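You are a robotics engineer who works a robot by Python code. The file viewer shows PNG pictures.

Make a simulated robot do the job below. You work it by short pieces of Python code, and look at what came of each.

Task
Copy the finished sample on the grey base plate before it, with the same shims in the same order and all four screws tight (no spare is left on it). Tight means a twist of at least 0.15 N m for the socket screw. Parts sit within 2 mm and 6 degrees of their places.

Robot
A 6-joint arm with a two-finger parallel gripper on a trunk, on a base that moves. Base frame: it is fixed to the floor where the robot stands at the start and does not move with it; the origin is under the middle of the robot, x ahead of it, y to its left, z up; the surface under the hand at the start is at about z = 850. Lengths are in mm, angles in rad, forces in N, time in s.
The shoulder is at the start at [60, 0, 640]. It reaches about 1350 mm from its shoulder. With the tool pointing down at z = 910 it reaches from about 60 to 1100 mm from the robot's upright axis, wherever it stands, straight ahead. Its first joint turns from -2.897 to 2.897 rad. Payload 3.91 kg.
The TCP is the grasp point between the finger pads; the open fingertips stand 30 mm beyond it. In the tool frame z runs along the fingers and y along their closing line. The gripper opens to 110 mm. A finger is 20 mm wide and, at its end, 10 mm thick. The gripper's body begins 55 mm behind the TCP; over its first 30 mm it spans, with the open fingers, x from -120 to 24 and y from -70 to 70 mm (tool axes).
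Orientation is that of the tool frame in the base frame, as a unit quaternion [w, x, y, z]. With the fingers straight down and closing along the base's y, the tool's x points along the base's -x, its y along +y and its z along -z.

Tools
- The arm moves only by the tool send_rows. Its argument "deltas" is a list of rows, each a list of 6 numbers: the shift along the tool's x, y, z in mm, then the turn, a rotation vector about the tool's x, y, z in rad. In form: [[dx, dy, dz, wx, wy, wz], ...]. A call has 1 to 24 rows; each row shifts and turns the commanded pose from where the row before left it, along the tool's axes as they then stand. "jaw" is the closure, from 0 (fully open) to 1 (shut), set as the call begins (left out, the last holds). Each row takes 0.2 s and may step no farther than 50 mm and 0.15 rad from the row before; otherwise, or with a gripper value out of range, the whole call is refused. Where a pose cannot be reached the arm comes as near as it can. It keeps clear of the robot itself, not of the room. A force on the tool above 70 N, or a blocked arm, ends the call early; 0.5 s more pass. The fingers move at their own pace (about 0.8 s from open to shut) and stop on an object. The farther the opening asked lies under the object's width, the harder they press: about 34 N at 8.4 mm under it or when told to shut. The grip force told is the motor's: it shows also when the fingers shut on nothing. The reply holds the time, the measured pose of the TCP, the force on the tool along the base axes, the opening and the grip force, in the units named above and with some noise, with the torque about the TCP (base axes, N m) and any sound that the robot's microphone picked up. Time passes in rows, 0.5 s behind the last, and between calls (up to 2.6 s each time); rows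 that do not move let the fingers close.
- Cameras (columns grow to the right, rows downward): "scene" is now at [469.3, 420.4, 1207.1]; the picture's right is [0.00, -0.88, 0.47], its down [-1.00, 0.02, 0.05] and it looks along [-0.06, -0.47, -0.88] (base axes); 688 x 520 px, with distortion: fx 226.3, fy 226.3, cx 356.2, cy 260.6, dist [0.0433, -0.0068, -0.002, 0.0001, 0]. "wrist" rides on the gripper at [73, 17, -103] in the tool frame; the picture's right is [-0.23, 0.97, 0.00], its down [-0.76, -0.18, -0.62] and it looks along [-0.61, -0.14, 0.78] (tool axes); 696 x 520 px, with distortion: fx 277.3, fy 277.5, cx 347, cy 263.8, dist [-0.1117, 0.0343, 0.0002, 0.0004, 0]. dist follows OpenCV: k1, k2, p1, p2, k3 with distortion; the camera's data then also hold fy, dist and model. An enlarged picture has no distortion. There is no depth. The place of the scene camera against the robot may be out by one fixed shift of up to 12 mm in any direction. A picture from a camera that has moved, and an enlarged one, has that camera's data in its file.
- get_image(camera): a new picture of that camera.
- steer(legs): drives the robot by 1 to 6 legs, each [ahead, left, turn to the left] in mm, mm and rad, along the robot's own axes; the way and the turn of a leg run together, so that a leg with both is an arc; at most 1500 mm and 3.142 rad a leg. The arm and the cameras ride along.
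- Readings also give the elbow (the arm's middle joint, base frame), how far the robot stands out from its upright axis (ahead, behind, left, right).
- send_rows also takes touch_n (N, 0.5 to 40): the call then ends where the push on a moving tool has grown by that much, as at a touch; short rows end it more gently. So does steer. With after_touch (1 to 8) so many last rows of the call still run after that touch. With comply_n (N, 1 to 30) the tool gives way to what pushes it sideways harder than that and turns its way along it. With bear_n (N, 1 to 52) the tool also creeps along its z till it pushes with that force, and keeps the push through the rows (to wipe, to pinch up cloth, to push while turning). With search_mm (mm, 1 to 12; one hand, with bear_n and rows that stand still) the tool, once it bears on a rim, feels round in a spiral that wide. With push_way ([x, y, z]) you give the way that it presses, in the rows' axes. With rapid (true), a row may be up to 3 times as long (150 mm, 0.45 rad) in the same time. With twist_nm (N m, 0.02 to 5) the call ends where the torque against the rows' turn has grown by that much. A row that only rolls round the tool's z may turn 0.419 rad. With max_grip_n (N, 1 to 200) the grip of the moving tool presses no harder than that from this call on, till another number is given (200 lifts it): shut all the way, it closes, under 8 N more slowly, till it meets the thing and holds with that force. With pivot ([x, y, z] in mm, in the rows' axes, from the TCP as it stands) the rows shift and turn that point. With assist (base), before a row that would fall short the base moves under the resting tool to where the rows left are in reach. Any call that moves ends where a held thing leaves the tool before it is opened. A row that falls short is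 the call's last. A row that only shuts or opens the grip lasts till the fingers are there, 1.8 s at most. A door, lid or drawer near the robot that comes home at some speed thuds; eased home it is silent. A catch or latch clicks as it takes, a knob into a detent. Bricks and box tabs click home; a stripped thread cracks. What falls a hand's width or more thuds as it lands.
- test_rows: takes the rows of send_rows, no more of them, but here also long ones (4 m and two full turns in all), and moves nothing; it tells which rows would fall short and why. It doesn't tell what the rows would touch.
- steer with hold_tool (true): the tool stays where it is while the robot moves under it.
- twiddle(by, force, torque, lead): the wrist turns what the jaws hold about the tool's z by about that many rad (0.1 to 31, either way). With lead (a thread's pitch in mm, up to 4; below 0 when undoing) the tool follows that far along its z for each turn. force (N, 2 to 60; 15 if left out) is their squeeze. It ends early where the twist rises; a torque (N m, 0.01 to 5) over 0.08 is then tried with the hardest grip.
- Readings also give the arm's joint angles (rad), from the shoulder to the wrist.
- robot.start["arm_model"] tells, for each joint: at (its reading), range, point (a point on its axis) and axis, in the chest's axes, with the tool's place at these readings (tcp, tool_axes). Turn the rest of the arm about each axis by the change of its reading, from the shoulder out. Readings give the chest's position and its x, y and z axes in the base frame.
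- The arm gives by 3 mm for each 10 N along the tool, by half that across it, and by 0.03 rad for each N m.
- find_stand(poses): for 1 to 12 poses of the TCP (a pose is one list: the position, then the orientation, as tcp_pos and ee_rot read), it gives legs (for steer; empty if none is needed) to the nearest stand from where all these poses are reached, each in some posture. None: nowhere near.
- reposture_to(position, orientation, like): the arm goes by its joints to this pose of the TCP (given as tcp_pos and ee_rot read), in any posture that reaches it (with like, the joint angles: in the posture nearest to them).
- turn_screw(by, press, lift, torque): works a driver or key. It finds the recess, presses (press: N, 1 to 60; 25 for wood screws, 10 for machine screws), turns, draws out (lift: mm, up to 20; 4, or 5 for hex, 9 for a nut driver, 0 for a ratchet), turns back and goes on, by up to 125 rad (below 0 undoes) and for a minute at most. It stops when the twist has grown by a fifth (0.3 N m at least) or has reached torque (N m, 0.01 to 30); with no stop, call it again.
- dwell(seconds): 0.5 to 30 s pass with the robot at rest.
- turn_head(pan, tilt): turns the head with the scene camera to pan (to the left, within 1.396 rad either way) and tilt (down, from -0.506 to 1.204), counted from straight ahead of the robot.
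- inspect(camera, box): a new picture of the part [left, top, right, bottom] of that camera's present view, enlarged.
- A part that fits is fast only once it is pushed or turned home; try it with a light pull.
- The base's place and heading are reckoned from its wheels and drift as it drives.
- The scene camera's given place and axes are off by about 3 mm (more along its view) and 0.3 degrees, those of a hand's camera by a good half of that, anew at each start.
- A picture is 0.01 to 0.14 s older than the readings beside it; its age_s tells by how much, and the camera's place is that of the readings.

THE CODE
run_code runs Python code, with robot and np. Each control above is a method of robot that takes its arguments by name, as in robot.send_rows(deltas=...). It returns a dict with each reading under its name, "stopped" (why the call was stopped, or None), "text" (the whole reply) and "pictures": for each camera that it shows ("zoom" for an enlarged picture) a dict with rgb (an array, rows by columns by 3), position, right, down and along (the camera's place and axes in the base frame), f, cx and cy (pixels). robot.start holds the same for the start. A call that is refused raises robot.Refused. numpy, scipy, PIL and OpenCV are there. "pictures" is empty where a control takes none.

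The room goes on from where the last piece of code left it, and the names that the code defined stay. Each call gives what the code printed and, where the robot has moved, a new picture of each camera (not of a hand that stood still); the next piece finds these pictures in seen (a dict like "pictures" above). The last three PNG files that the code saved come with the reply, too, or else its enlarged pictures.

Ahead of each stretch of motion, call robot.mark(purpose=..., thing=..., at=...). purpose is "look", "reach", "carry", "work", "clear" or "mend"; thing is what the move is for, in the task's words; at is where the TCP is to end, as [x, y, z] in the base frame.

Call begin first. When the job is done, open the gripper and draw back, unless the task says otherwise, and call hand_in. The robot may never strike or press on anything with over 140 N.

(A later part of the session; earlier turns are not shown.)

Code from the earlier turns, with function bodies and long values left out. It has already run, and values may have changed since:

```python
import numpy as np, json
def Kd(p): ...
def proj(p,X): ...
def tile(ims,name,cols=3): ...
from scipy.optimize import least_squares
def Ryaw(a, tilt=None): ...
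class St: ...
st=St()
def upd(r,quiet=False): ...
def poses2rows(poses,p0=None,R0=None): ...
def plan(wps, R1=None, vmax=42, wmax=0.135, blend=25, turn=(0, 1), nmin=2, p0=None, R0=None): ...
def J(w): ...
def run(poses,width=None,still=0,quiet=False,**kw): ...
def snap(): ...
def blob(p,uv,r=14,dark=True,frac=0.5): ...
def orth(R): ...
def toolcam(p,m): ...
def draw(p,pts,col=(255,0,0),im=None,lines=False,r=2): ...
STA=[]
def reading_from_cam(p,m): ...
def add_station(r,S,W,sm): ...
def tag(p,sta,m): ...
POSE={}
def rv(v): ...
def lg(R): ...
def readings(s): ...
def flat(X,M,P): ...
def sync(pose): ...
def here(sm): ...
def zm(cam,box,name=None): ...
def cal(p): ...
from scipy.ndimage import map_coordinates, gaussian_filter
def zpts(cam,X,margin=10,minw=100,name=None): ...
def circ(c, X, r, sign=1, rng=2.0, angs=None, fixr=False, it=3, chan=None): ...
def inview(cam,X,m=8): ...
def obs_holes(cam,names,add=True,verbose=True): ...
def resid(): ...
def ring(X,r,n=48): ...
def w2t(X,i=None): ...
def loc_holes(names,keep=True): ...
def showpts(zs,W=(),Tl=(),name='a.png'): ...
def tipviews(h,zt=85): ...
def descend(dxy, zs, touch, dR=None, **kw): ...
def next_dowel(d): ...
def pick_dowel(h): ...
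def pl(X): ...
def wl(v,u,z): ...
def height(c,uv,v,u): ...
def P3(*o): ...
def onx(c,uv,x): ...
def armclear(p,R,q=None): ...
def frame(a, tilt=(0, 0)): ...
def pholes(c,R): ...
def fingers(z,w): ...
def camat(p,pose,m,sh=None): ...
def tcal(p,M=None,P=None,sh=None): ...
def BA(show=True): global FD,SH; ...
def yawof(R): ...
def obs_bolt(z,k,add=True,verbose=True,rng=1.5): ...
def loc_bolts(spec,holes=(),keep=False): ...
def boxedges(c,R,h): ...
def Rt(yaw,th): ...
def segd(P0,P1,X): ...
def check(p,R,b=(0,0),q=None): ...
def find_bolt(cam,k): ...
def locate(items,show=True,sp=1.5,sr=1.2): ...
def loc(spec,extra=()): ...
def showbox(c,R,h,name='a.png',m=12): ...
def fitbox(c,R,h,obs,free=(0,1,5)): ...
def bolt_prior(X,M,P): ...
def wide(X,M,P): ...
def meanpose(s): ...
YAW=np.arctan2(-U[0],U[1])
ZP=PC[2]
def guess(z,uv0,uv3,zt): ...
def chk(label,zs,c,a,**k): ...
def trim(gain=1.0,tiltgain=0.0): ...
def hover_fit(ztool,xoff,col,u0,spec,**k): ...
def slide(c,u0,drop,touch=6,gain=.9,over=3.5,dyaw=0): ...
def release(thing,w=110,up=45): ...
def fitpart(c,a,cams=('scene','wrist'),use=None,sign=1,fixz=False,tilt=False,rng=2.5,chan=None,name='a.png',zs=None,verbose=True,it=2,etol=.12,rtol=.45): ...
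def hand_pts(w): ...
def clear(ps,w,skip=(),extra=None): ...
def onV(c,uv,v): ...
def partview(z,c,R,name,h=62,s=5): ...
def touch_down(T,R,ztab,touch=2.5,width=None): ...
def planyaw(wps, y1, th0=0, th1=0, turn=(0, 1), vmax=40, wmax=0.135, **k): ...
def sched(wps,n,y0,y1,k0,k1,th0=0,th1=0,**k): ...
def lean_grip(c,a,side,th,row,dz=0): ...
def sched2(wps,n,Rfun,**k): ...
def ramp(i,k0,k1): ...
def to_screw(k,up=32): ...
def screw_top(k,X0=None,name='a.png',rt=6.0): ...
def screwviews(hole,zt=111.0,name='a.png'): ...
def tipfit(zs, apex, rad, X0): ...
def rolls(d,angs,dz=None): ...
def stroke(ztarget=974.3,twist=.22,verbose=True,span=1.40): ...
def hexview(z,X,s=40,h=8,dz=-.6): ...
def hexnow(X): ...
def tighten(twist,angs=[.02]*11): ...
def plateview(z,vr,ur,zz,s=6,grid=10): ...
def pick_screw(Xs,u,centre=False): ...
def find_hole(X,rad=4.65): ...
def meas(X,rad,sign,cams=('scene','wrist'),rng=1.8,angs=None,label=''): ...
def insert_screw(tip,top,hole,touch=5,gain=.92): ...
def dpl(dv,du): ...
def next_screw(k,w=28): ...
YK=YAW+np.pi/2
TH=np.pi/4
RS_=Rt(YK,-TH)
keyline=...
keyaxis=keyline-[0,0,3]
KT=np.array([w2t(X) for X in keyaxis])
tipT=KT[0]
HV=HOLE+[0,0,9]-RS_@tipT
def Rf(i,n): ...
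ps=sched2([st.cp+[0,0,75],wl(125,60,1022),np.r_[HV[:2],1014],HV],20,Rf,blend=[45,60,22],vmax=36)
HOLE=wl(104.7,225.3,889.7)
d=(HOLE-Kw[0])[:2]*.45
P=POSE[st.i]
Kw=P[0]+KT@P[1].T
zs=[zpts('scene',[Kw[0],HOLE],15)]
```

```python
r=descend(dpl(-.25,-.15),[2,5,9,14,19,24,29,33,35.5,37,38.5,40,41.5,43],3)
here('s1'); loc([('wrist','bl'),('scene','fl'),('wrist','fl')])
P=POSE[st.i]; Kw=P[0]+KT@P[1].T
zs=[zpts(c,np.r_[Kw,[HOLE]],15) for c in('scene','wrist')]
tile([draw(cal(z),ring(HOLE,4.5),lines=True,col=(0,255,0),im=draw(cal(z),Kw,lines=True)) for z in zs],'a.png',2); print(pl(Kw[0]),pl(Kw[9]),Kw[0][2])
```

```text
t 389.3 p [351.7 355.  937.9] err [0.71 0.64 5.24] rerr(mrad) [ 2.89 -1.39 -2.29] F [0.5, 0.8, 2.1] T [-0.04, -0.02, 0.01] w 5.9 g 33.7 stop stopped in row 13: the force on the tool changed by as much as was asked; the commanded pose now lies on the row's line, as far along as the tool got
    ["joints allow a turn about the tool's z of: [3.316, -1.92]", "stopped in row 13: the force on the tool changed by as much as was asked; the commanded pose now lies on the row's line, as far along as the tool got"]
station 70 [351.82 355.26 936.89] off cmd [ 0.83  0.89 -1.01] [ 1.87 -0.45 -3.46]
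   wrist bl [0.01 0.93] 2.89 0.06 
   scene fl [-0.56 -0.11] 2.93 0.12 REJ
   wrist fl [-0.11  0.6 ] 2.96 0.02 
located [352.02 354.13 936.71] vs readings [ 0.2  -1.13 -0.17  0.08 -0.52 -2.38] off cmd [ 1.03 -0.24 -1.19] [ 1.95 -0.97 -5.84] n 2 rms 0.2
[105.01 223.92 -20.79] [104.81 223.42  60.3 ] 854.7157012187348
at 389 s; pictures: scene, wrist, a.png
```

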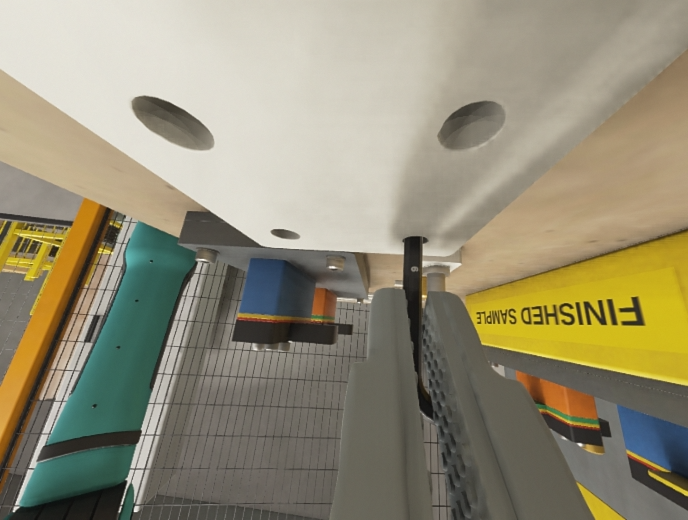

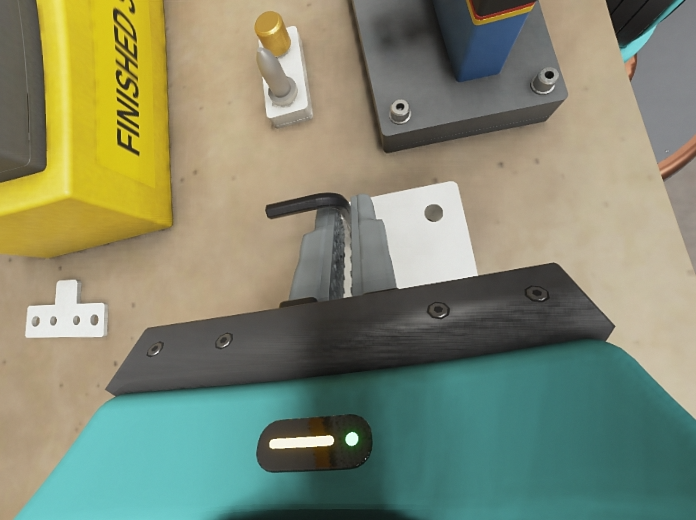

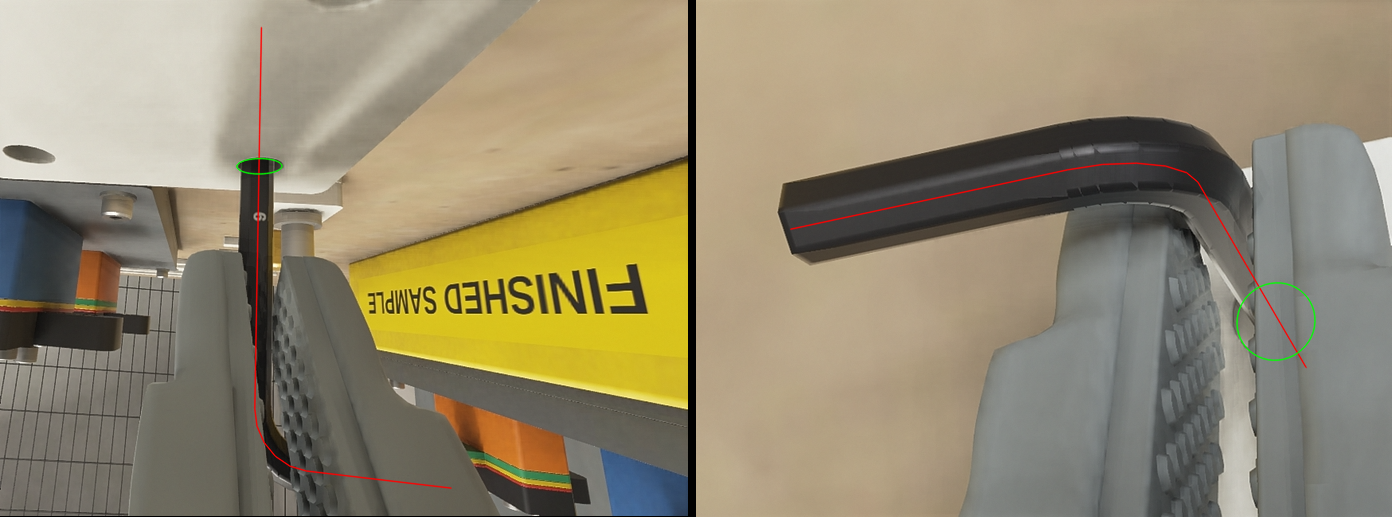

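```python
KSTAND=dict(cp=st.cp.copy(),cR=st.cR.copy(),pose=POSE[st.i],i=st.i,Kw=Kw.copy())
RV=Ryaw(YAW); HVv=wl(108,225,992)
def keyclear(ps,w,K):
    HP=hand_pts(w); F=[]
    for s in(-1,1):
        for x in np.linspace(-10,10,5):
            for z in np.linspace(-30,30.7,13):
                for t in (0,5,10): F.append((x,s*(w/2+t),z))
    HP=np.r_[HP,F]; Kd=np.concatenate([np.linspace(K[i],K[i+1],6) for i in range(len(K)-1)])
    return [round(float(np.linalg.norm((p+HP@R.T)[:,None]-Kd[None],axis=2).min()-3.5),1) for p,R in ps]
def Rf(i,n): return Rt(YK+(YAW-YK)*ramp(i,3,n),-TH*(1-ramp(i,2,n-1)))
ps=sched2([st.cp-RS_[:,2]*48,wl(106,250,1008),HVv],17,Rf,blend=[18,22],vmax=30)
print(keyclear(ps,24,Kw)); print(clear(ps,24))
for p,R in ps: print(pl(p).round(),end=' ')
print(robot.test_rows(deltas=poses2rows(ps))['text'])
```

```text
rows 17 max step 7.5 0.133
[6.7, 6.7, 7.5, 8.2, 9.8, 12.8, 15.4, 17.1, 18.4, 20.3, 22.1, 23.2, 22.5, 20.2, 16.7, 15.8, 15.9]
{'holder': 21}
[104. 246.  64.] [104. 250.  68.] [104. 255.  73.] [104. 260.  78.] [104. 265.  83.] [104. 270.  89.] [104. 272.  96.] [104. 271. 104.] [105. 267. 110.] [105. 263. 116.] [105. 258. 121.] [106. 252. 126.] [106. 244. 127.] [107. 238. 125.] [107. 231. 120.] [108. 227. 118.] [108. 225. 116.] every row is in reach
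at 389 s; pictures: scene, wrist
```

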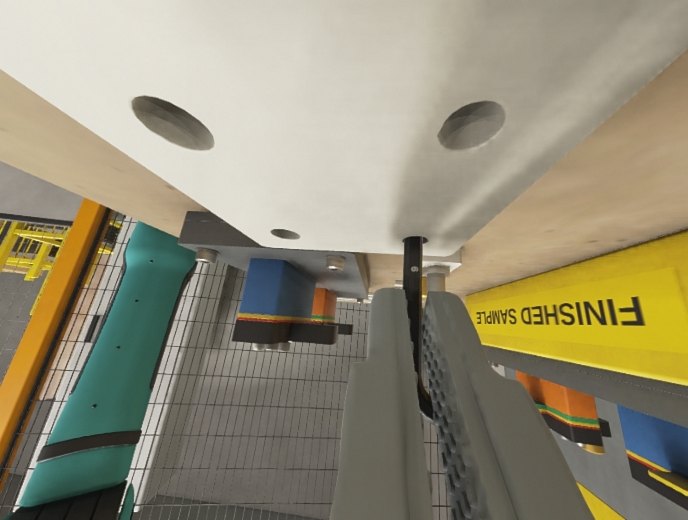

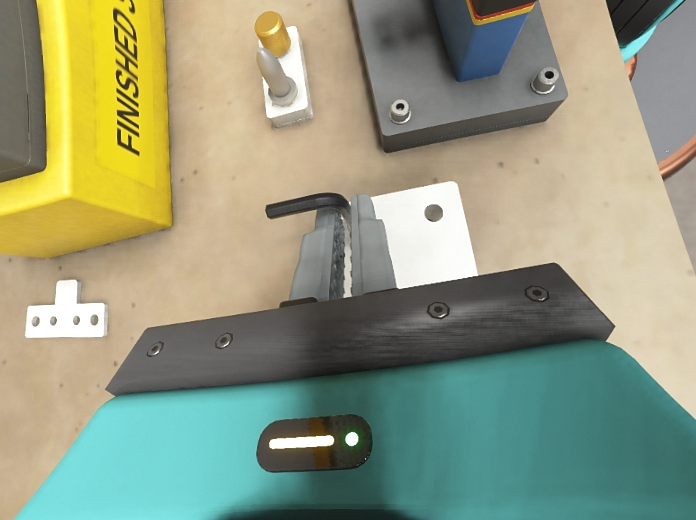

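```python
robot.mark(purpose='clear',thing='hex key',at=(st.cp-RS_[:,2]*48).tolist())
r=run([],width=28,still=2); here('s1'); loc([('wrist','bl'),('wrist','fl')])
zs=[zpts(c,np.r_[Kw[4:],[HOLE]],15) for c in('scene','wrist')]; ZL=zs
tile([draw(cal(z),ring(HOLE,4.5),lines=True,col=(0,255,0),im=draw(cal(z),Kw,lines=True)) for z in zs],'a.png',2)
```

```text
t 390.0 p [351.7 354.8 937.8] err [ 0.71  0.44 -0.1 ] rerr(mrad) [ 1.5  -0.17 -2.86] F [-0.3, -0.2, -0.4] T [-0.01, 0.03, 0.02] w 27.9 g 0.1 stop None
    ['mean force: [-0.15, 0.46, 0.47]', "joints allow a turn about the tool's z of: [3.316, -1.92]"]
station 71 [351.84 355.04 936.77] off cmd [ 0.85  0.68 -1.13] [ 0.68  0.6  -3.66]
   wrist bl [-0.01  0.85] 2.89 0.07 
   wrist fl [-0.16  0.52] 2.96 0.02 
located [352.04 353.96 936.54] vs readings [ 0.2  -1.09 -0.23  0.1  -0.53 -2.26] off cmd [ 1.05 -0.4  -1.36] [ 0.78  0.07 -5.92] n 2 rms 0.19
at 390 s; pictures: scene, wrist, a.png
```

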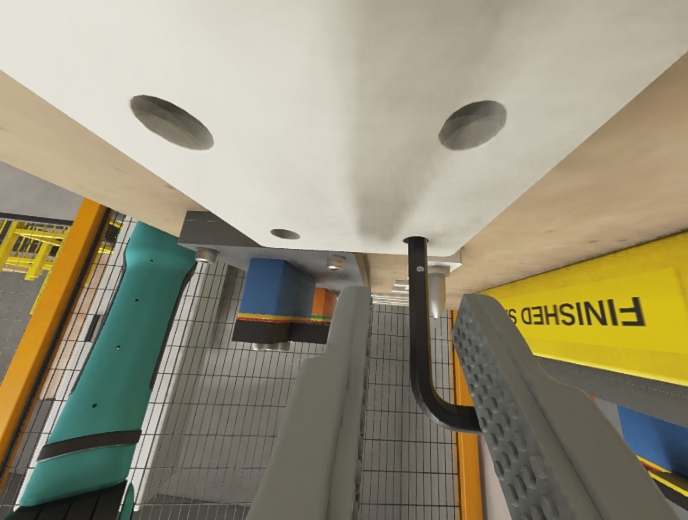

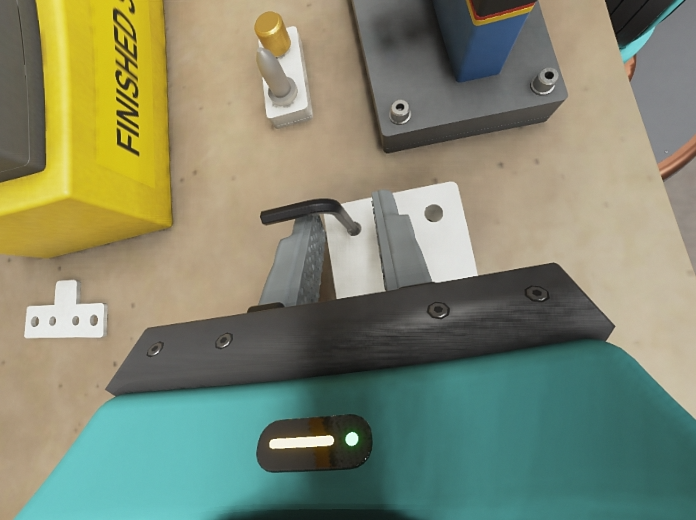

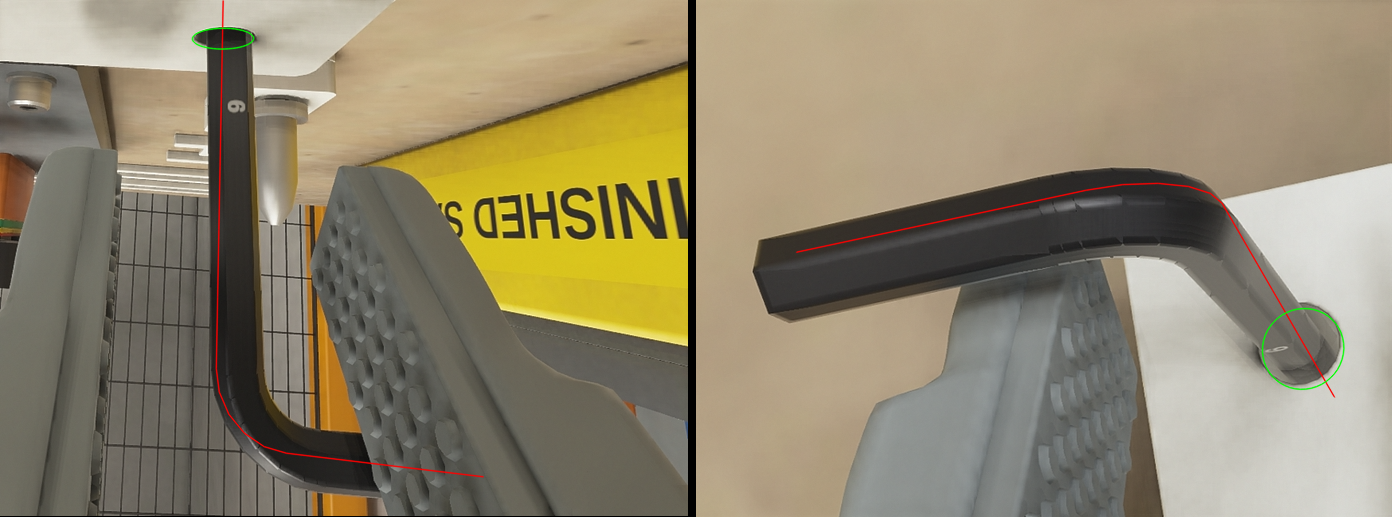

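```python
LK=90.1; RB=9.0; LS=32.7
def keysec(s):
    # key frame: origin at the long leg's tip, z up the long leg, x along the short leg; s = length along the centre line
    a0=LK-RB
    if s<=a0: c=np.array([0,0,s]); t=0
    elif s<=a0+RB*np.pi/2: t=(s-a0)/RB; c=np.array([RB-RB*np.cos(t),0,a0+RB*np.sin(t)])
    else: t=np.pi/2; c=np.array([RB+s-a0-RB*np.pi/2,0,LK])
    T=np.array([np.sin(t),0,np.cos(t)]); N=np.array([np.cos(t),0,-np.sin(t)]); A=np.arange(6)*np.pi/3
    return c,T,c+3.44*(np.cos(A)[:,None]*N+np.sin(A)[:,None]*np.array([0,1,0]))
SEND=LK-RB+RB*np.pi/2+LS-RB
def keysil(c,K,ss):
    out=[]
    for s in ss:
        cc,T,V=keysec(s); u=proj(c,K[0]+np.r_[[cc,cc+T],V]@K[1].T); t=u[1]-u[0]; t/=np.linalg.norm(t); n=np.array([-t[1],t[0]]); d=(u[2:]-u[0])@n
        out+=[(s,d.argmax(),u[2+d.argmax()],n),(s,d.argmin(),u[2+d.argmin()],-n)]
    return out
def keyfit(K,views,rngs=(25,12,6,4,3),prior=(3,3,.4,60,60,60),name='a.png',ends=()):
    # views: (picture, list of s)
    K0=K; x=np.zeros(6); mk=lambda x:(K0[0]+x[:3],rv(x[3:]/1000)@K0[1])
    G=[gaussian_filter(z['rgb'].astype(float),(1,1,0)) for z,_ in views]
    for rg in rngs:
        O=[]
        for (z,ss),g in zip(views,G):
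            c=cal(z)
            for s,j,u,n in keysil(c,mk(x),ss):
                k=np.arange(-rg,rg+.1,.5); q=u+k[:,None]*n
                if q.min()<2 or q[:,0].max()>g.shape[1]-3 or q[:,1].max()>g.shape[0]-3: continue
                v=map_coordinates(g.mean(2),[q[:,1],q[:,0]],order=1); d=np.gradient(v); i=d.argmax()
                if d[i]>.8: O.append((c,keysec(s)[2][j],q[i],n))
        def f(x):
            K=mk(x); o=[(proj(c,K[0]+K[1]@V)[0]-q)@n for c,V,q,n in O]
            for z,Vk,uv in ends: o+=list(2*(proj(cal(z),K[0]+K[1]@np.array(Vk))[0]-uv))
            return np.r_[o,x/np.array(prior)]
        s_=least_squares(f,x,loss='cauchy',f_scale=max(1,rg/5)); x=s_.x
    K=mk(x); ims=[]
    for z,ss in views:
        c=cal(z); im=draw(c,[K[0]+K[1]@keysec(s)[2][j] for s,j,u,n in keysil(c,K,ss)],r=1)
        for s in(0,SEND): V=keysec(s)[2]; im=draw(c,K[0]+np.r_[V,V[:1]]@K[1].T,im=im,lines=True,col=(0,255,0))
        ims.append(im)
    tile(ims,name,2); print('key tip',pl(K[0])[:2],K[0][2].round(1),'axis (V,U) per 100',((pl(K[0]+100*K[1][:,2])-pl(K[0]))[:2]),'short leg az',np.arctan2(K[1][1,0],K[1][0,0])-YAW,'n',len(O),'med',np.median(abs(s_.fun[:-6])).round(2))
    return K
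K0=(wl(104,224.5,854.5),rv([0,0,YAW])@rv([0,.04,0]))
K1=keyfit(K0,[(ZL[0],list(np.arange(38,95,3.))),(ZL[1],list(np.arange(50,SEND,3.)))])
```

```text
key tip [105.16 221.12] 854.8 axis (V,U) per 100 [2.78 4.45] short leg az -0.011633928690225781 n 84 med 0.47
at 390 s; pictures: a.png
```

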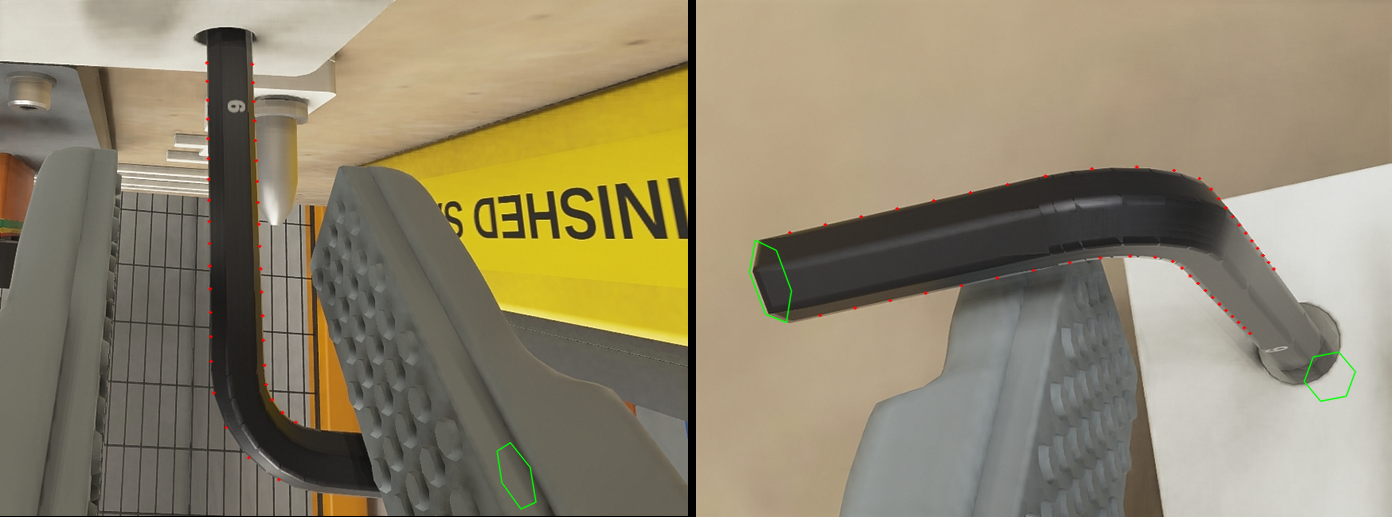

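```python
Kw1=np.array([K1[0]+K1[1]@keysec(s)[0] for s in np.linspace(0,SEND,30)])
HVv=wl(108.8,225.5,990)
def Rf(i,n): return Rt(YK+(YAW-YK)*ramp(i,3,n),-.028-(TH-.028)*(1-ramp(i,2,n-1)))
ps=sched2([st.cp-RS_[:,2]*48,wl(106,250,1008),HVv],17,Rf,blend=[18,22],vmax=30)
kc=keyclear(ps,28,Kw1); print(kc); assert min(kc)>4
robot.mark(purpose='reach',thing='hex key',at=wl(107.5,225,933).tolist())
r=run(ps); here('s1')
loc([('wrist','bl'),('wrist','fl'),('scene','bl'),('scene','fl')])
zs=[zpts(c,Kw1[8:],12) for c in('scene','wrist')]
tile([draw(cal(z),Kw1,lines=True) for z in zs],'a.png',2)
```

```text
rows 17 max step 7.5 0.132
[4.8, 4.8, 5.8, 6.4, 7.5, 10.3, 13.1, 15.2, 17.3, 19.2, 20.9, 22.0, 22.0, 19.2, 16.1, 15.9, 16.4]
t 393.9 p [358.7 337.  988.6] err [ 0.34  0.69 -1.4 ] rerr(mrad) [-0.02 -1.95  0.41] F [0.5, 0.2, -0.7] T [0.01, -0.01, 0.0] w 27.9 g 0.0 stop None
    ["joints allow a turn about the tool's z of: [2.269, -3.665]"]
station 72 [358.42 336.79 988.41] off cmd [ 0.06  0.48 -1.59] [ 0.31 -1.33 -1.55]
   wrist bl [-0.24  0.28] 2.97 0.01 
   scene bl [-0.54  0.24] 2.82 0.07 
   scene fl [-5.43  4.71] 2.68 0.09 
located [352.4  337.89 987.4 ] vs readings [ -6.02   1.09  -1.02   0.47 -11.72  61.35] off cmd [-5.96  1.58 -2.6 ] [  0.82 -13.04  59.8 ] n 3 rms 5.64
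at 394 s; pictures: scene, wrist, a.png
```

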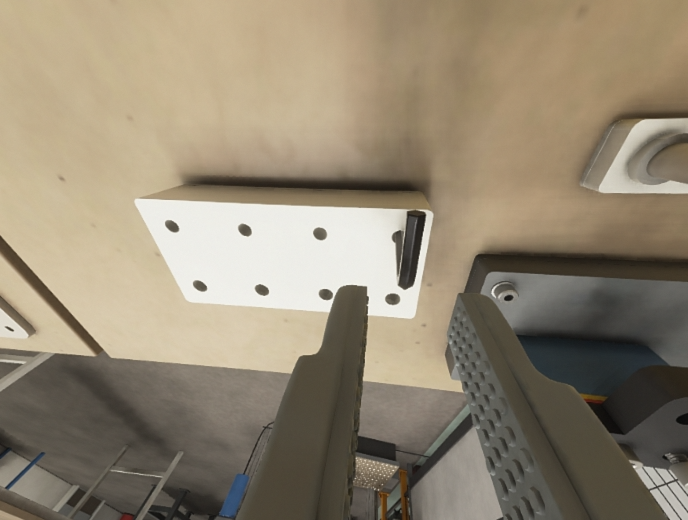

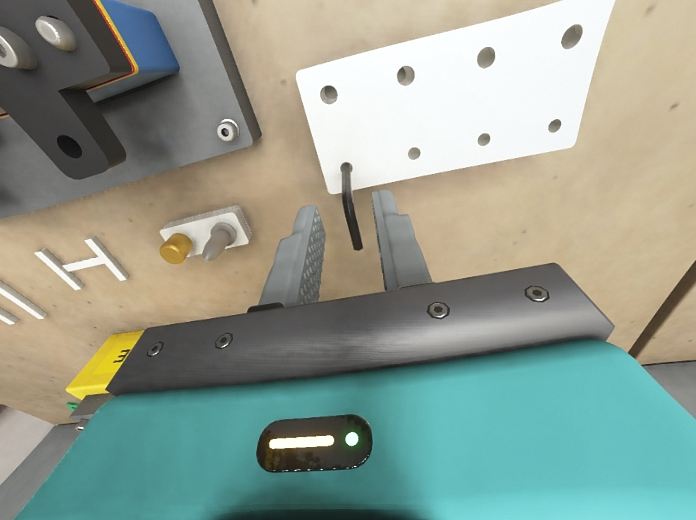

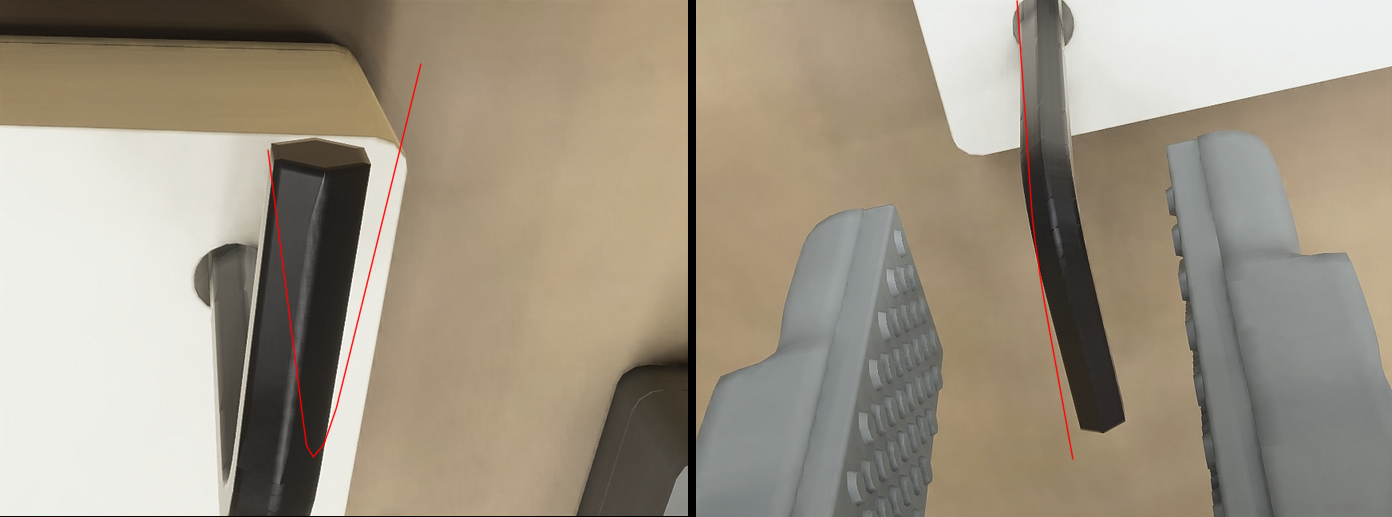

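```python
POSE[st.i]=meanpose(STA[st.i])
loc([('wrist','bl'),('scene','bl')])
zs=[zpts(c,Kw1[8:],12) for c in('scene','wrist')]
Y,r_,e=circ(cal(zs[1]),HOLE,4.5,1,2,angs=np.r_[np.linspace(.9,2.2,10),np.linspace(4.1,5.4,10)]+YAW,fixr=True); print(pl(Y),e)
K2=keyfit(K1,[(zs[0],list(np.arange(96,SEND,2.))),(zs[1],list(np.arange(42,SEND,3.)))],ends=[(zs[0],(LS,0,LK),(321,156))],prior=(1.5,3,.3,10,60,60))
```

```text
wrist bl [-0.24  0.28] 2.97 0.02 
   scene bl [-0.55  0.24] 2.82 0.07 
located [358.72 336.32 988.09] vs readings [ 0.3  -0.47 -0.33  0.01 -0.08  0.04] off cmd [ 0.36  0.02 -1.91] [ 0.32 -1.41 -1.51] n 2 rms 0.38
[104.9  224.94  14.19] 0.08902094002900598
key tip [105.34 223.42] 854.7 axis (V,U) per 100 [-2.94  2.62] short leg az -0.01529786666873545 n 65 med 0.89
at 394 s; pictures: a.png
```

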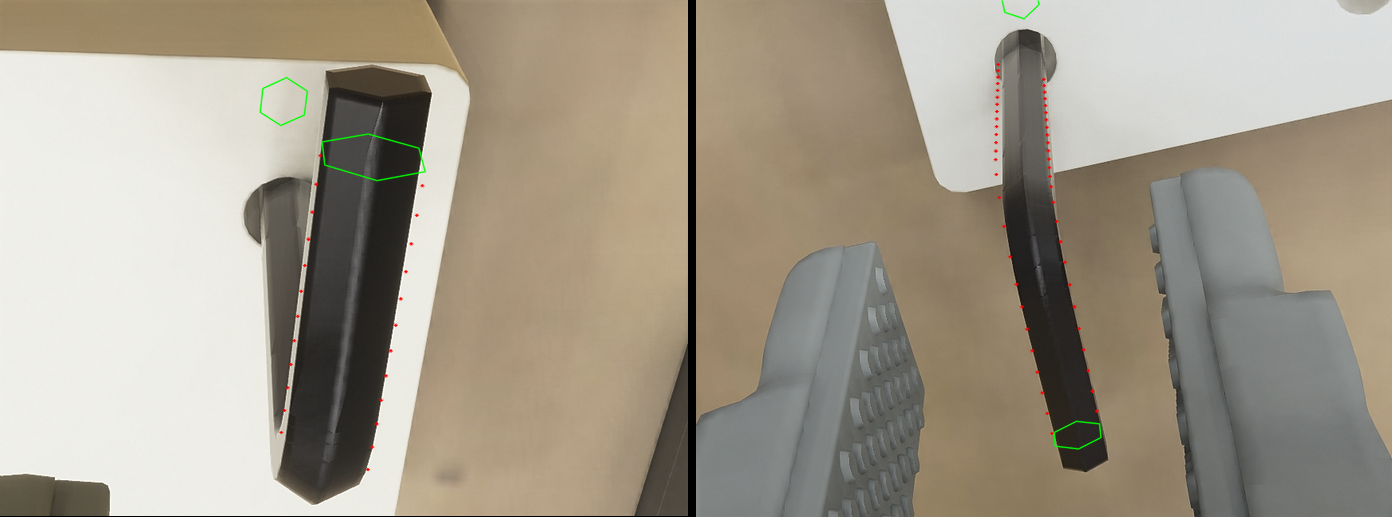

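```python
K2=keyfit((wl(105,223.5,854.7),K1[1]),[(zs[0],list(np.arange(96,SEND,2.))),(zs[1],list(np.arange(42,SEND,3.)))],ends=[(zs[0],(LS,0,LK),(378,81))],prior=(1,3,.3,10,10,60))
print('bend',pl(K2[0]+K2[1]@[0,0,LK]),'tool',w2t(K2[0]+K2[1]@[0,0,LK]),w2t(K2[0]+K2[1]@[0,0,35]))
```

```text
key tip [ 93.4  223.51] 823.1 axis (V,U) per 100 [3.19 3.19] short leg az -0.1570275886060073 n 31 med 1.44
bend [ 96.27 226.38  37.59] tool [10.89  0.88 75.3 ] [ 11.18  -0.88 130.37]
at 394 s; pictures: a.png
```

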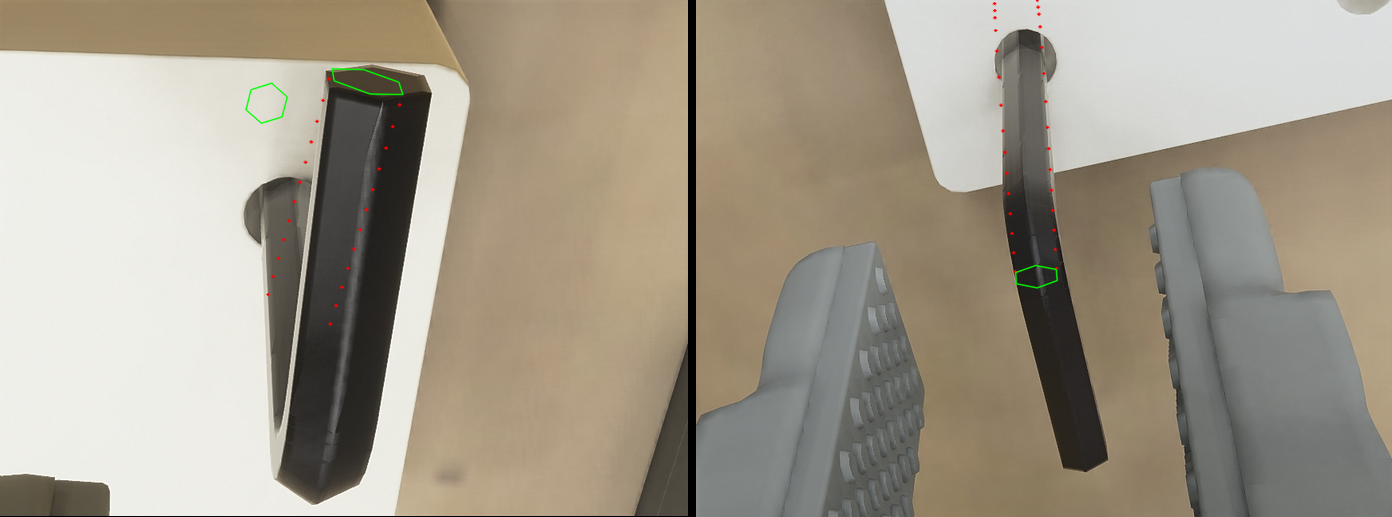

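```python
def keyfit(K,views,rngs=(14,8,5,3,3),prior=(3,3,.4,60,60,60),name='a.png',ends=()):
    K0=K; x=np.zeros(6); mk=lambda x:(K0[0]+x[:3],rv(x[3:]/1000)@K0[1])
    G=[gaussian_filter(z['rgb'].astype(float).mean(2),1) for z,_ in views]
    for rg in rngs:
        O=[]
        for (z,ss),g in zip(views,G):
            c=cal(z)
            for s,j,u,n in keysil(c,mk(x),ss):
                k=np.arange(-rg,rg+.1,.5); q=u+k[:,None]*n
                if q.min()<2 or q[:,0].max()>g.shape[1]-3 or q[:,1].max()>g.shape[0]-3: continue
                d=np.gradient(map_coordinates(g,[q[:,1],q[:,0]],order=1)); i=d.argmax()
                if d[i]>.8: O.append((c,keysec(s)[2][j],q[i],n))
        fs=max(1,rg/5)
        def f(x):
            K=mk(x); o=np.array([(proj(c,K[0]+K[1]@V)[0]-q)@n for c,V,q,n in O]); o=list(.5*np.sign(o)*fs*np.sqrt(np.log1p((o/fs)**2)))
            for z,Vk,uv in ends: o+=list(.7*(proj(cal(z),K[0]+K[1]@np.array(Vk))[0]-uv))
            return np.r_[o,x/np.array(prior)]
        s_=least_squares(f,x); x=s_.x
    K=mk(x); ims=[]
    for z,ss in views:
        c=cal(z); im=draw(c,[K[0]+K[1]@keysec(s)[2][j] for s,j,u,n in keysil(c,K,ss)],r=1)
        for s in(0,SEND): V=keysec(s)[2]; im=draw(c,K[0]+np.r_[V,V[:1]]@K[1].T,im=im,lines=True,col=(0,255,0))
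        ims.append(im)
    tile(ims,name,2); print('key tip',pl(K[0])[:2],K[0][2].round(1),'axis (V,U) per 100',((pl(K[0]+100*K[1][:,2])-pl(K[0]))[:2]),'short leg az',np.arctan2(K[1][1,0],K[1][0,0])-YAW,'n',len(O),'med',2*np.median(abs(s_.fun[:-6])).round(2))
    return K
K2=keyfit((wl(105,223.5,854.7),rv([0,0,YAW])@rv([-.03,.028,0])),[(zs[0],list(np.arange(96,SEND,2.))),(zs[1],list(np.arange(42,SEND,3.)))],ends=[(zs[0],(LS,0,LK),(378,81))],prior=(1,2,.3,15,5,30))
print('bend',pl(K2[0]+K2[1]@[0,0,LK]),'tool',w2t(K2[0]+K2[1]@[0,0,LK]),w2t(K2[0]+K2[1]@[0,0,35]))
```

```text
key tip [104.47 223.13] 854.7 axis (V,U) per 100 [2.64 2.57] short leg az -0.005177101121498856 n 76 med 0.52
bend [106.84 225.44  69.19] tool [ 1.16 -0.03 43.44] [ 1.15 -1.46 98.52]
at 394 s; pictures: a.png
```

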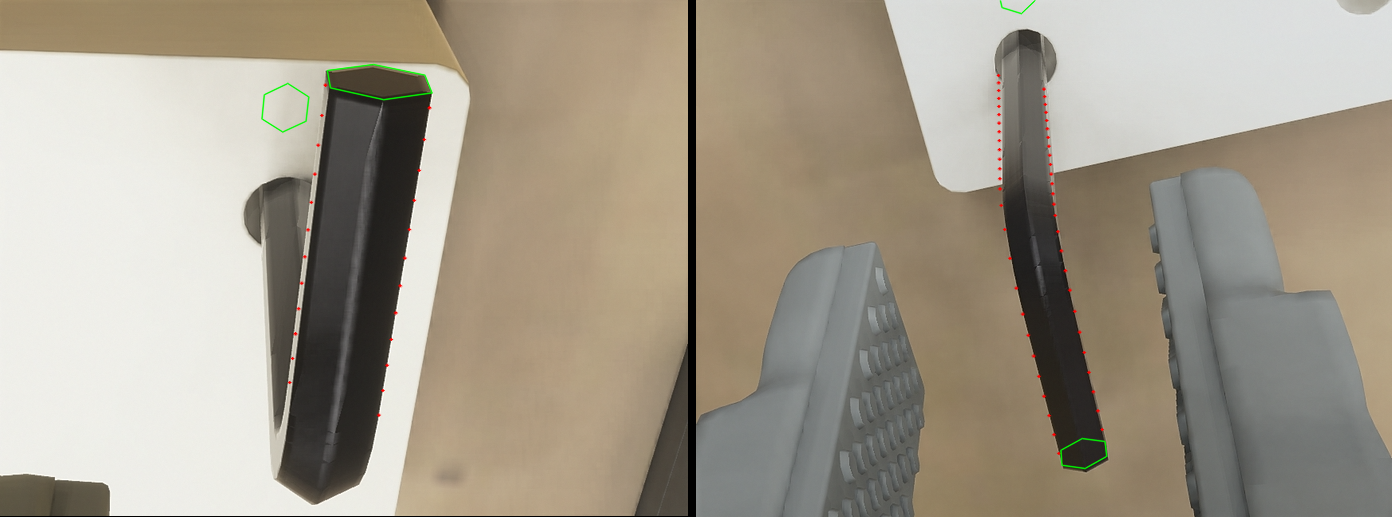

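```python
G2=st.cp+st.cR@np.array([1.0,-.3,55.6])
ps=plan([G2],None,vmax=14,nmin=5)
r=run(ps); here('s1'); loc([('wrist','bl'),('scene','bl')])
Kw2=np.array([K2[0]+K2[1]@keysec(s)[0] for s in np.linspace(0,SEND,30)])
zs=[zpts(c,Kw2[8:],12) for c in('scene','wrist')]
tile([draw(cal(z),Kw2,lines=True) for z in zs],'a.png',2)
print('tool',w2t(K2[0]+K2[1]@[0,0,LK]),w2t(K2[0]+K2[1]@[0,0,35]),w2t(K2[0]))
```

```text
t 395.4 p [356.5 337.2 932.7] err [ 0.63  1.53 -1.75] rerr(mrad) [ 0.   -1.95  2.4 ] F [0.2, -0.4, 1.2] T [-0.01, -0.03, -0.02] w 27.9 g 0.1 stop None
    ["joints allow a turn about the tool's z of: [2.269, -3.665]"]
station 73 [355.94 336.23 932.59] off cmd [ 0.07  0.56 -1.86] [-0.56 -1.19  0.91]
   wrist bl [-0.84  1.5 ] 2.89 0.05 
   scene bl [0.32 2.  ] 2.63 0.09 
located [356.54 335.31 933.4 ] vs readings [ 0.6  -0.93  0.81 -0.12  0.13  0.38] off cmd [ 0.67 -0.37 -1.05] [-0.68 -1.06  1.29] n 2 rms 0.65
tool [  0.32   0.69 -11.29] [ 0.29 -0.68 43.79] [ 0.27 -1.56 78.78]
at 395 s; pictures: scene, wrist, a.png
```

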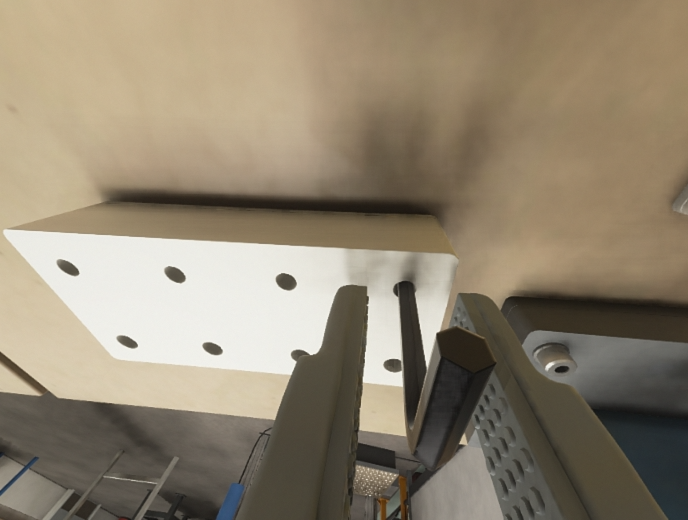

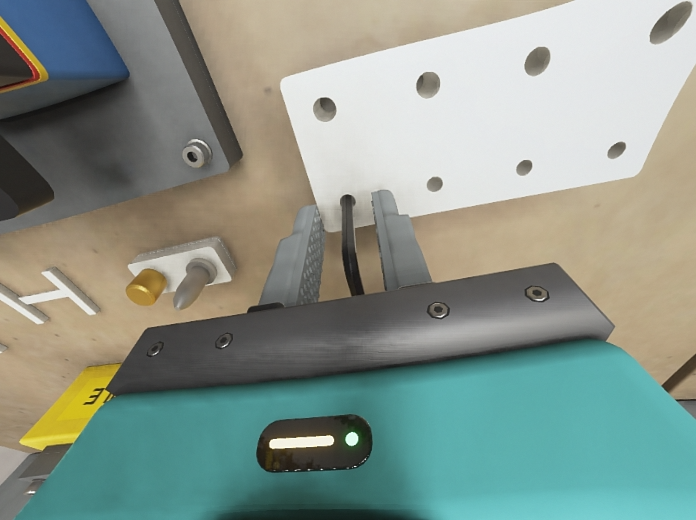

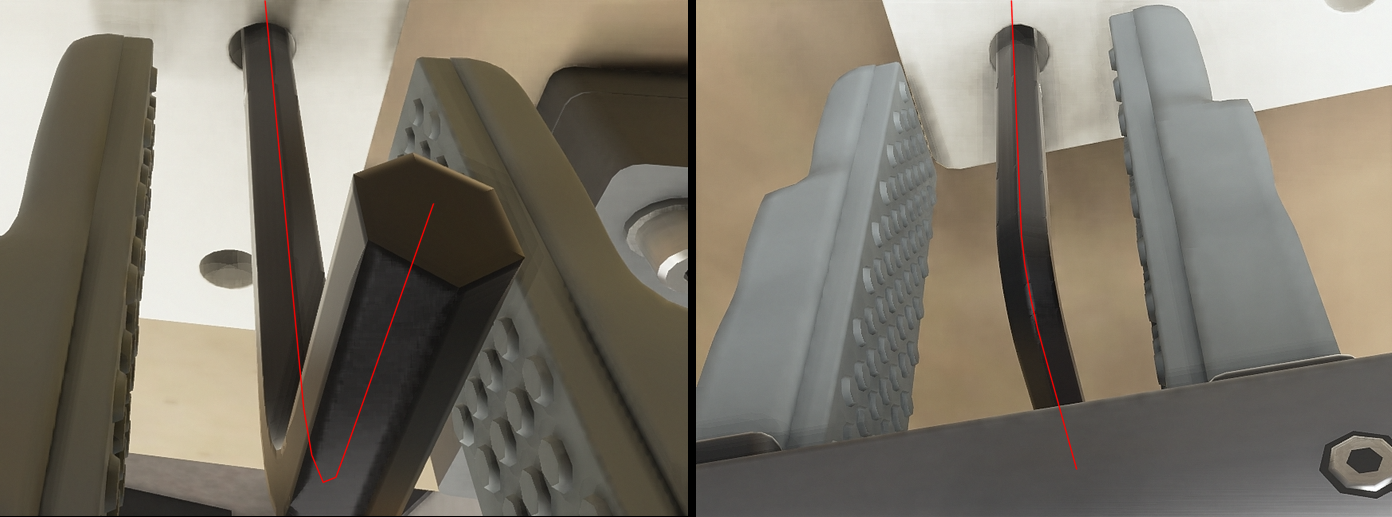

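```python
r=run([(st.cp+st.cR@np.array([.4,0,0]),st.cR)],width=0,still=2)
assert 3<r['width']<8
KGRIP=dict(cp=st.cp.copy(),cR=st.cR.copy())
T=wl(0,95,949.2+8+78.8)
robot.mark(purpose='carry',thing='hex key',at=T.tolist())
up=st.cp-st.cR[:,2]*100
def Rf(i,n): return Rt(YAW,-.028*(1-ramp(i,5,n-2)))
ps=sched2([up+[0,0,18],T+[0,0,14],T],13,Rf,blend=[55,12],vmax=30)
KT2=np.array([[0,0,78.8],[0,0,60],[0,0,40]])
for p,R in ps: print(pl(p).round(),clear([(p,R)],6,extra=KT2),end='; ')
r=run(ps); here('s1')
loc([('wrist','bl'),('wrist','fl'),('scene','bl'),('scene','fl')])
```

```text
t 396.3 p [355.7 336.6 933.3] err [ 0.23  0.98 -1.16] rerr(mrad) [-1.99 -2.08  2.43] F [0.8, -0.3, -0.2] T [-0.01, -0.07, 0.02] w 5.6 g 33.9 stop None
    ['mean force: [0.78, 0.47, 0.18]', "joints allow a turn about the tool's z of: [2.269, -3.665]"]
rows 13 max step 25.2 0.005
[106. 225.  66.] {'holder': 0, 'table': 14}; [106. 225.  84.] {'holder': 0, 'table': 31}; [107. 225. 109.] {'holder': 16, 'table': 56}; [107. 224. 134.] {'holder': 41}; [102. 218. 158.] {}; [ 90. 202. 173.] {}; [ 74. 183. 176.] {'myL': 58}; [ 58. 164. 176.] {'myL': 38}; [ 42. 145. 175.] {'myL': 22}; [ 25. 125. 175.] {'myL': 16}; [  9. 106. 175.] {'myL': 15}; [  0.  95. 168.] {'myL': 9}; [ -0.  95. 160.] {'myL': 1}; t 399.3 p [ 267.5  194.9 1034.9] err [-0.14  2.25 -1.1 ] rerr(mrad) [-0.26  3.99  2.4 ] F [-0.1, -0.1, -0.4] T [-0.01, -0.02, -0.01] w 5.6 g 33.9 stop None
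    ["joints allow a turn about the tool's z of: [2.269, -3.491]"]
station 74 [ 267.84  193.91 1034.35] off cmd [ 0.21  1.25 -1.65] [1.16 3.69 0.71]
   wrist bl [-0.72  0.73] 2.95 0.02 
   wrist fl [-0.71  0.61] 2.96 0.02 
   scene bl [-0.76  0.76] 2.97 0.01 
   scene fl [-0.82  0.62] 2.95 0.02 
located [ 268.5   193.26 1034.23] vs readings [ 0.65 -0.64 -0.12 -0.08 -0.19 -1.28] off cmd [ 0.86  0.61 -1.77] [ 1.08  3.5  -0.56] n 4 rms 0.16
at 399 s; pictures: scene, wrist, 779_zoom.png, 780_zoom.png, 781_zoom.png
```

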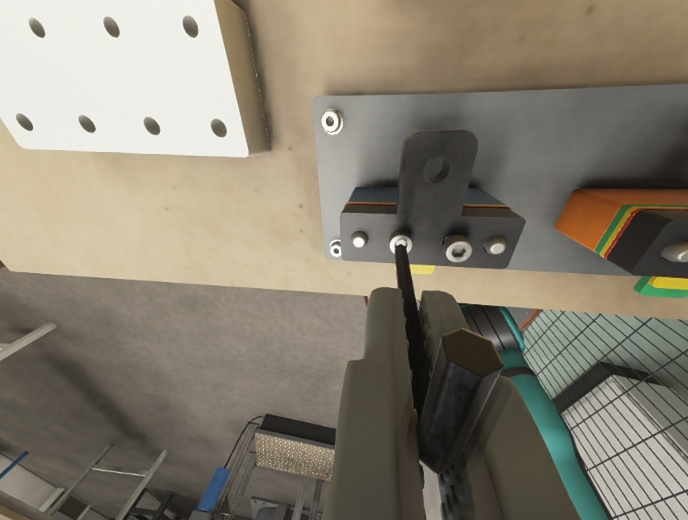

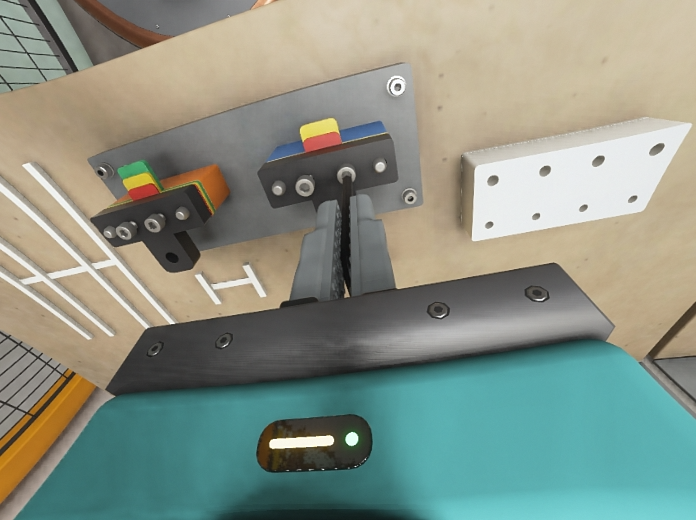

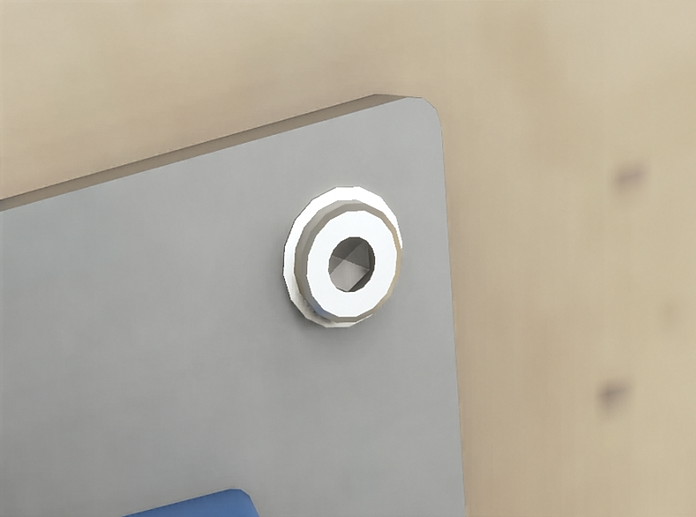

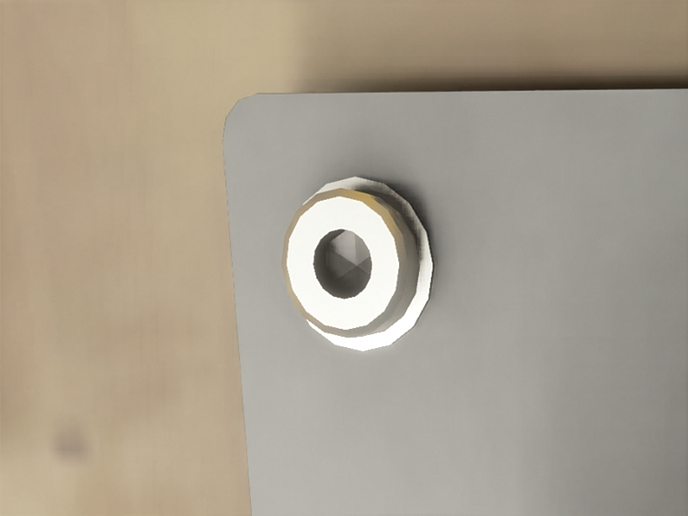

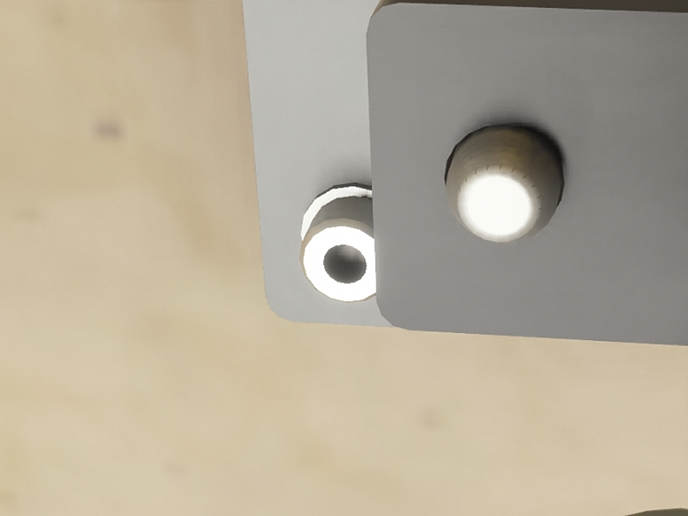

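```python
P=POSE[st.i]
hp=meas(wl(38.5,81,ZP+66),6.25,1,label='pin hole')
H1=wl(0,95,ZP+73.9); tipw=P[0]+P[1]@np.array([0,0,78.8]); print('tip',pl(tipw))
def keyview(H,name='a.png',tipT=np.array([0,0,78.8])):
    P=POSE[st.i]; tipw=P[0]+P[1]@tipT; zs=[zpts(c,[H,tipw],20) for c in('scene','wrist')]; ims=[]
    A=np.arange(7)*np.pi/3; hexa=tipw+3.44*np.stack([np.cos(A),np.sin(A),0*A],1)@P[1].T
    for z in zs: ims.append(draw(cal(z),hexa,lines=True,col=(0,255,0),im=draw(cal(z),ring(H,6.0),lines=True)))
    tile(ims,name,2); print('tip - head (V,U,z)',pl(tipw)-pl(H)); return zs
zs=keyview(H1)
```

```text
pin hole scene [38.33 81.1 ] r 6.11 e 0.06
  pin hole wrist [39.07 82.71] r 6.29 e 0.13
pin hole stereo [38.48 82.14 67.33] [0.76, 0.76]
tip [ 0.67 95.61 79.93]
tip - head (V,U,z) [0.67 0.61 6.03]
at 399 s; pictures: a.png
```

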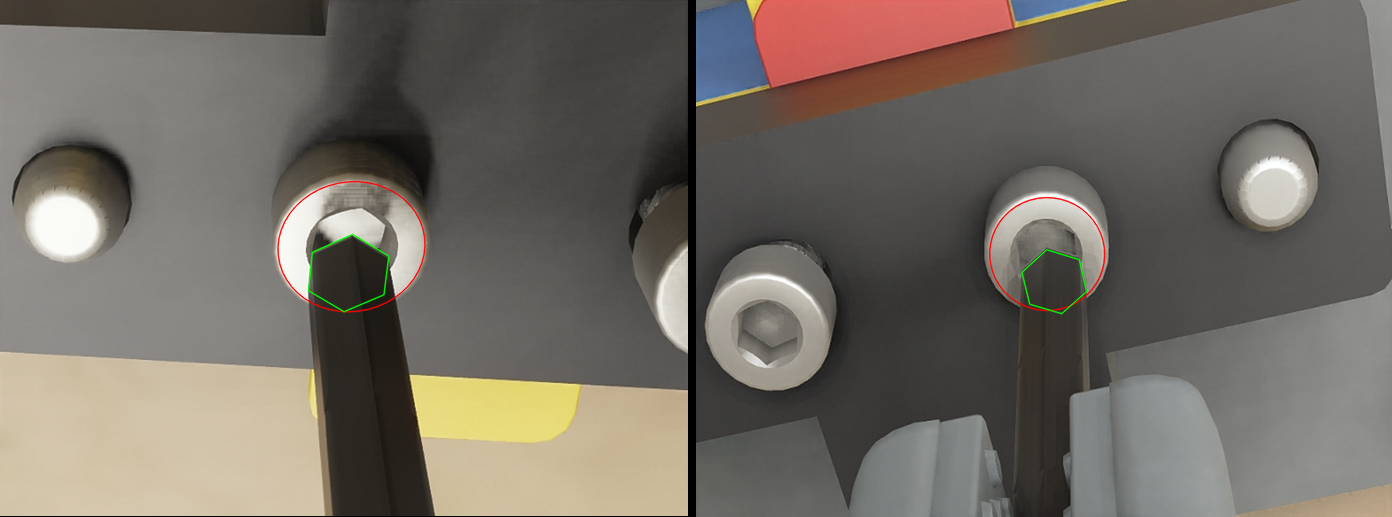

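```python
robot.mark(purpose='work',thing='socket screw',at=(st.cp-[0,0,10]).tolist())
r=robot.turn_screw(by=4,press=10,lift=5,torque=.28)
print(r['text']); upd(r,True)
st.cp=st.p.copy(); st.cR=st.R.copy()
```

```text
time_s: 461.9
tcp_pos: [271.9, 197.0, 1029.5]
ee_rot: [-0.009, -0.27, 0.963, -0.014]
ft_force: [0.2, -0.4, 0.1]
mean force: [0.0, 0.09, 3.58]
wrist_torque: [0.01, -0.03, 0.02]
width: 5.6
grasp_force: 34.6
joint angles: [-0.724, -0.234, 0.0, 1.874, -0.016, 1.527, 0.176]
elbow: [-141.1, -162.6, 1226.2]
robot x, y, heading: [-129.2, -101.9, -0.006]
stands out: [512.0, 305.0, 390.0, 305.0]
chest position: [-70.8, -100.4, 639.6]
chest axes: [[1.0, -0.0024, -0.0017], [0.0024, 1.0, -0.0006], [0.0017, 0.0006, 1.0]]
head pan, tilt: [0.117, 0.522]
turned: 0.0
stopped: the bit has found no recess
at 462 s; pictures: scene, wrist
```

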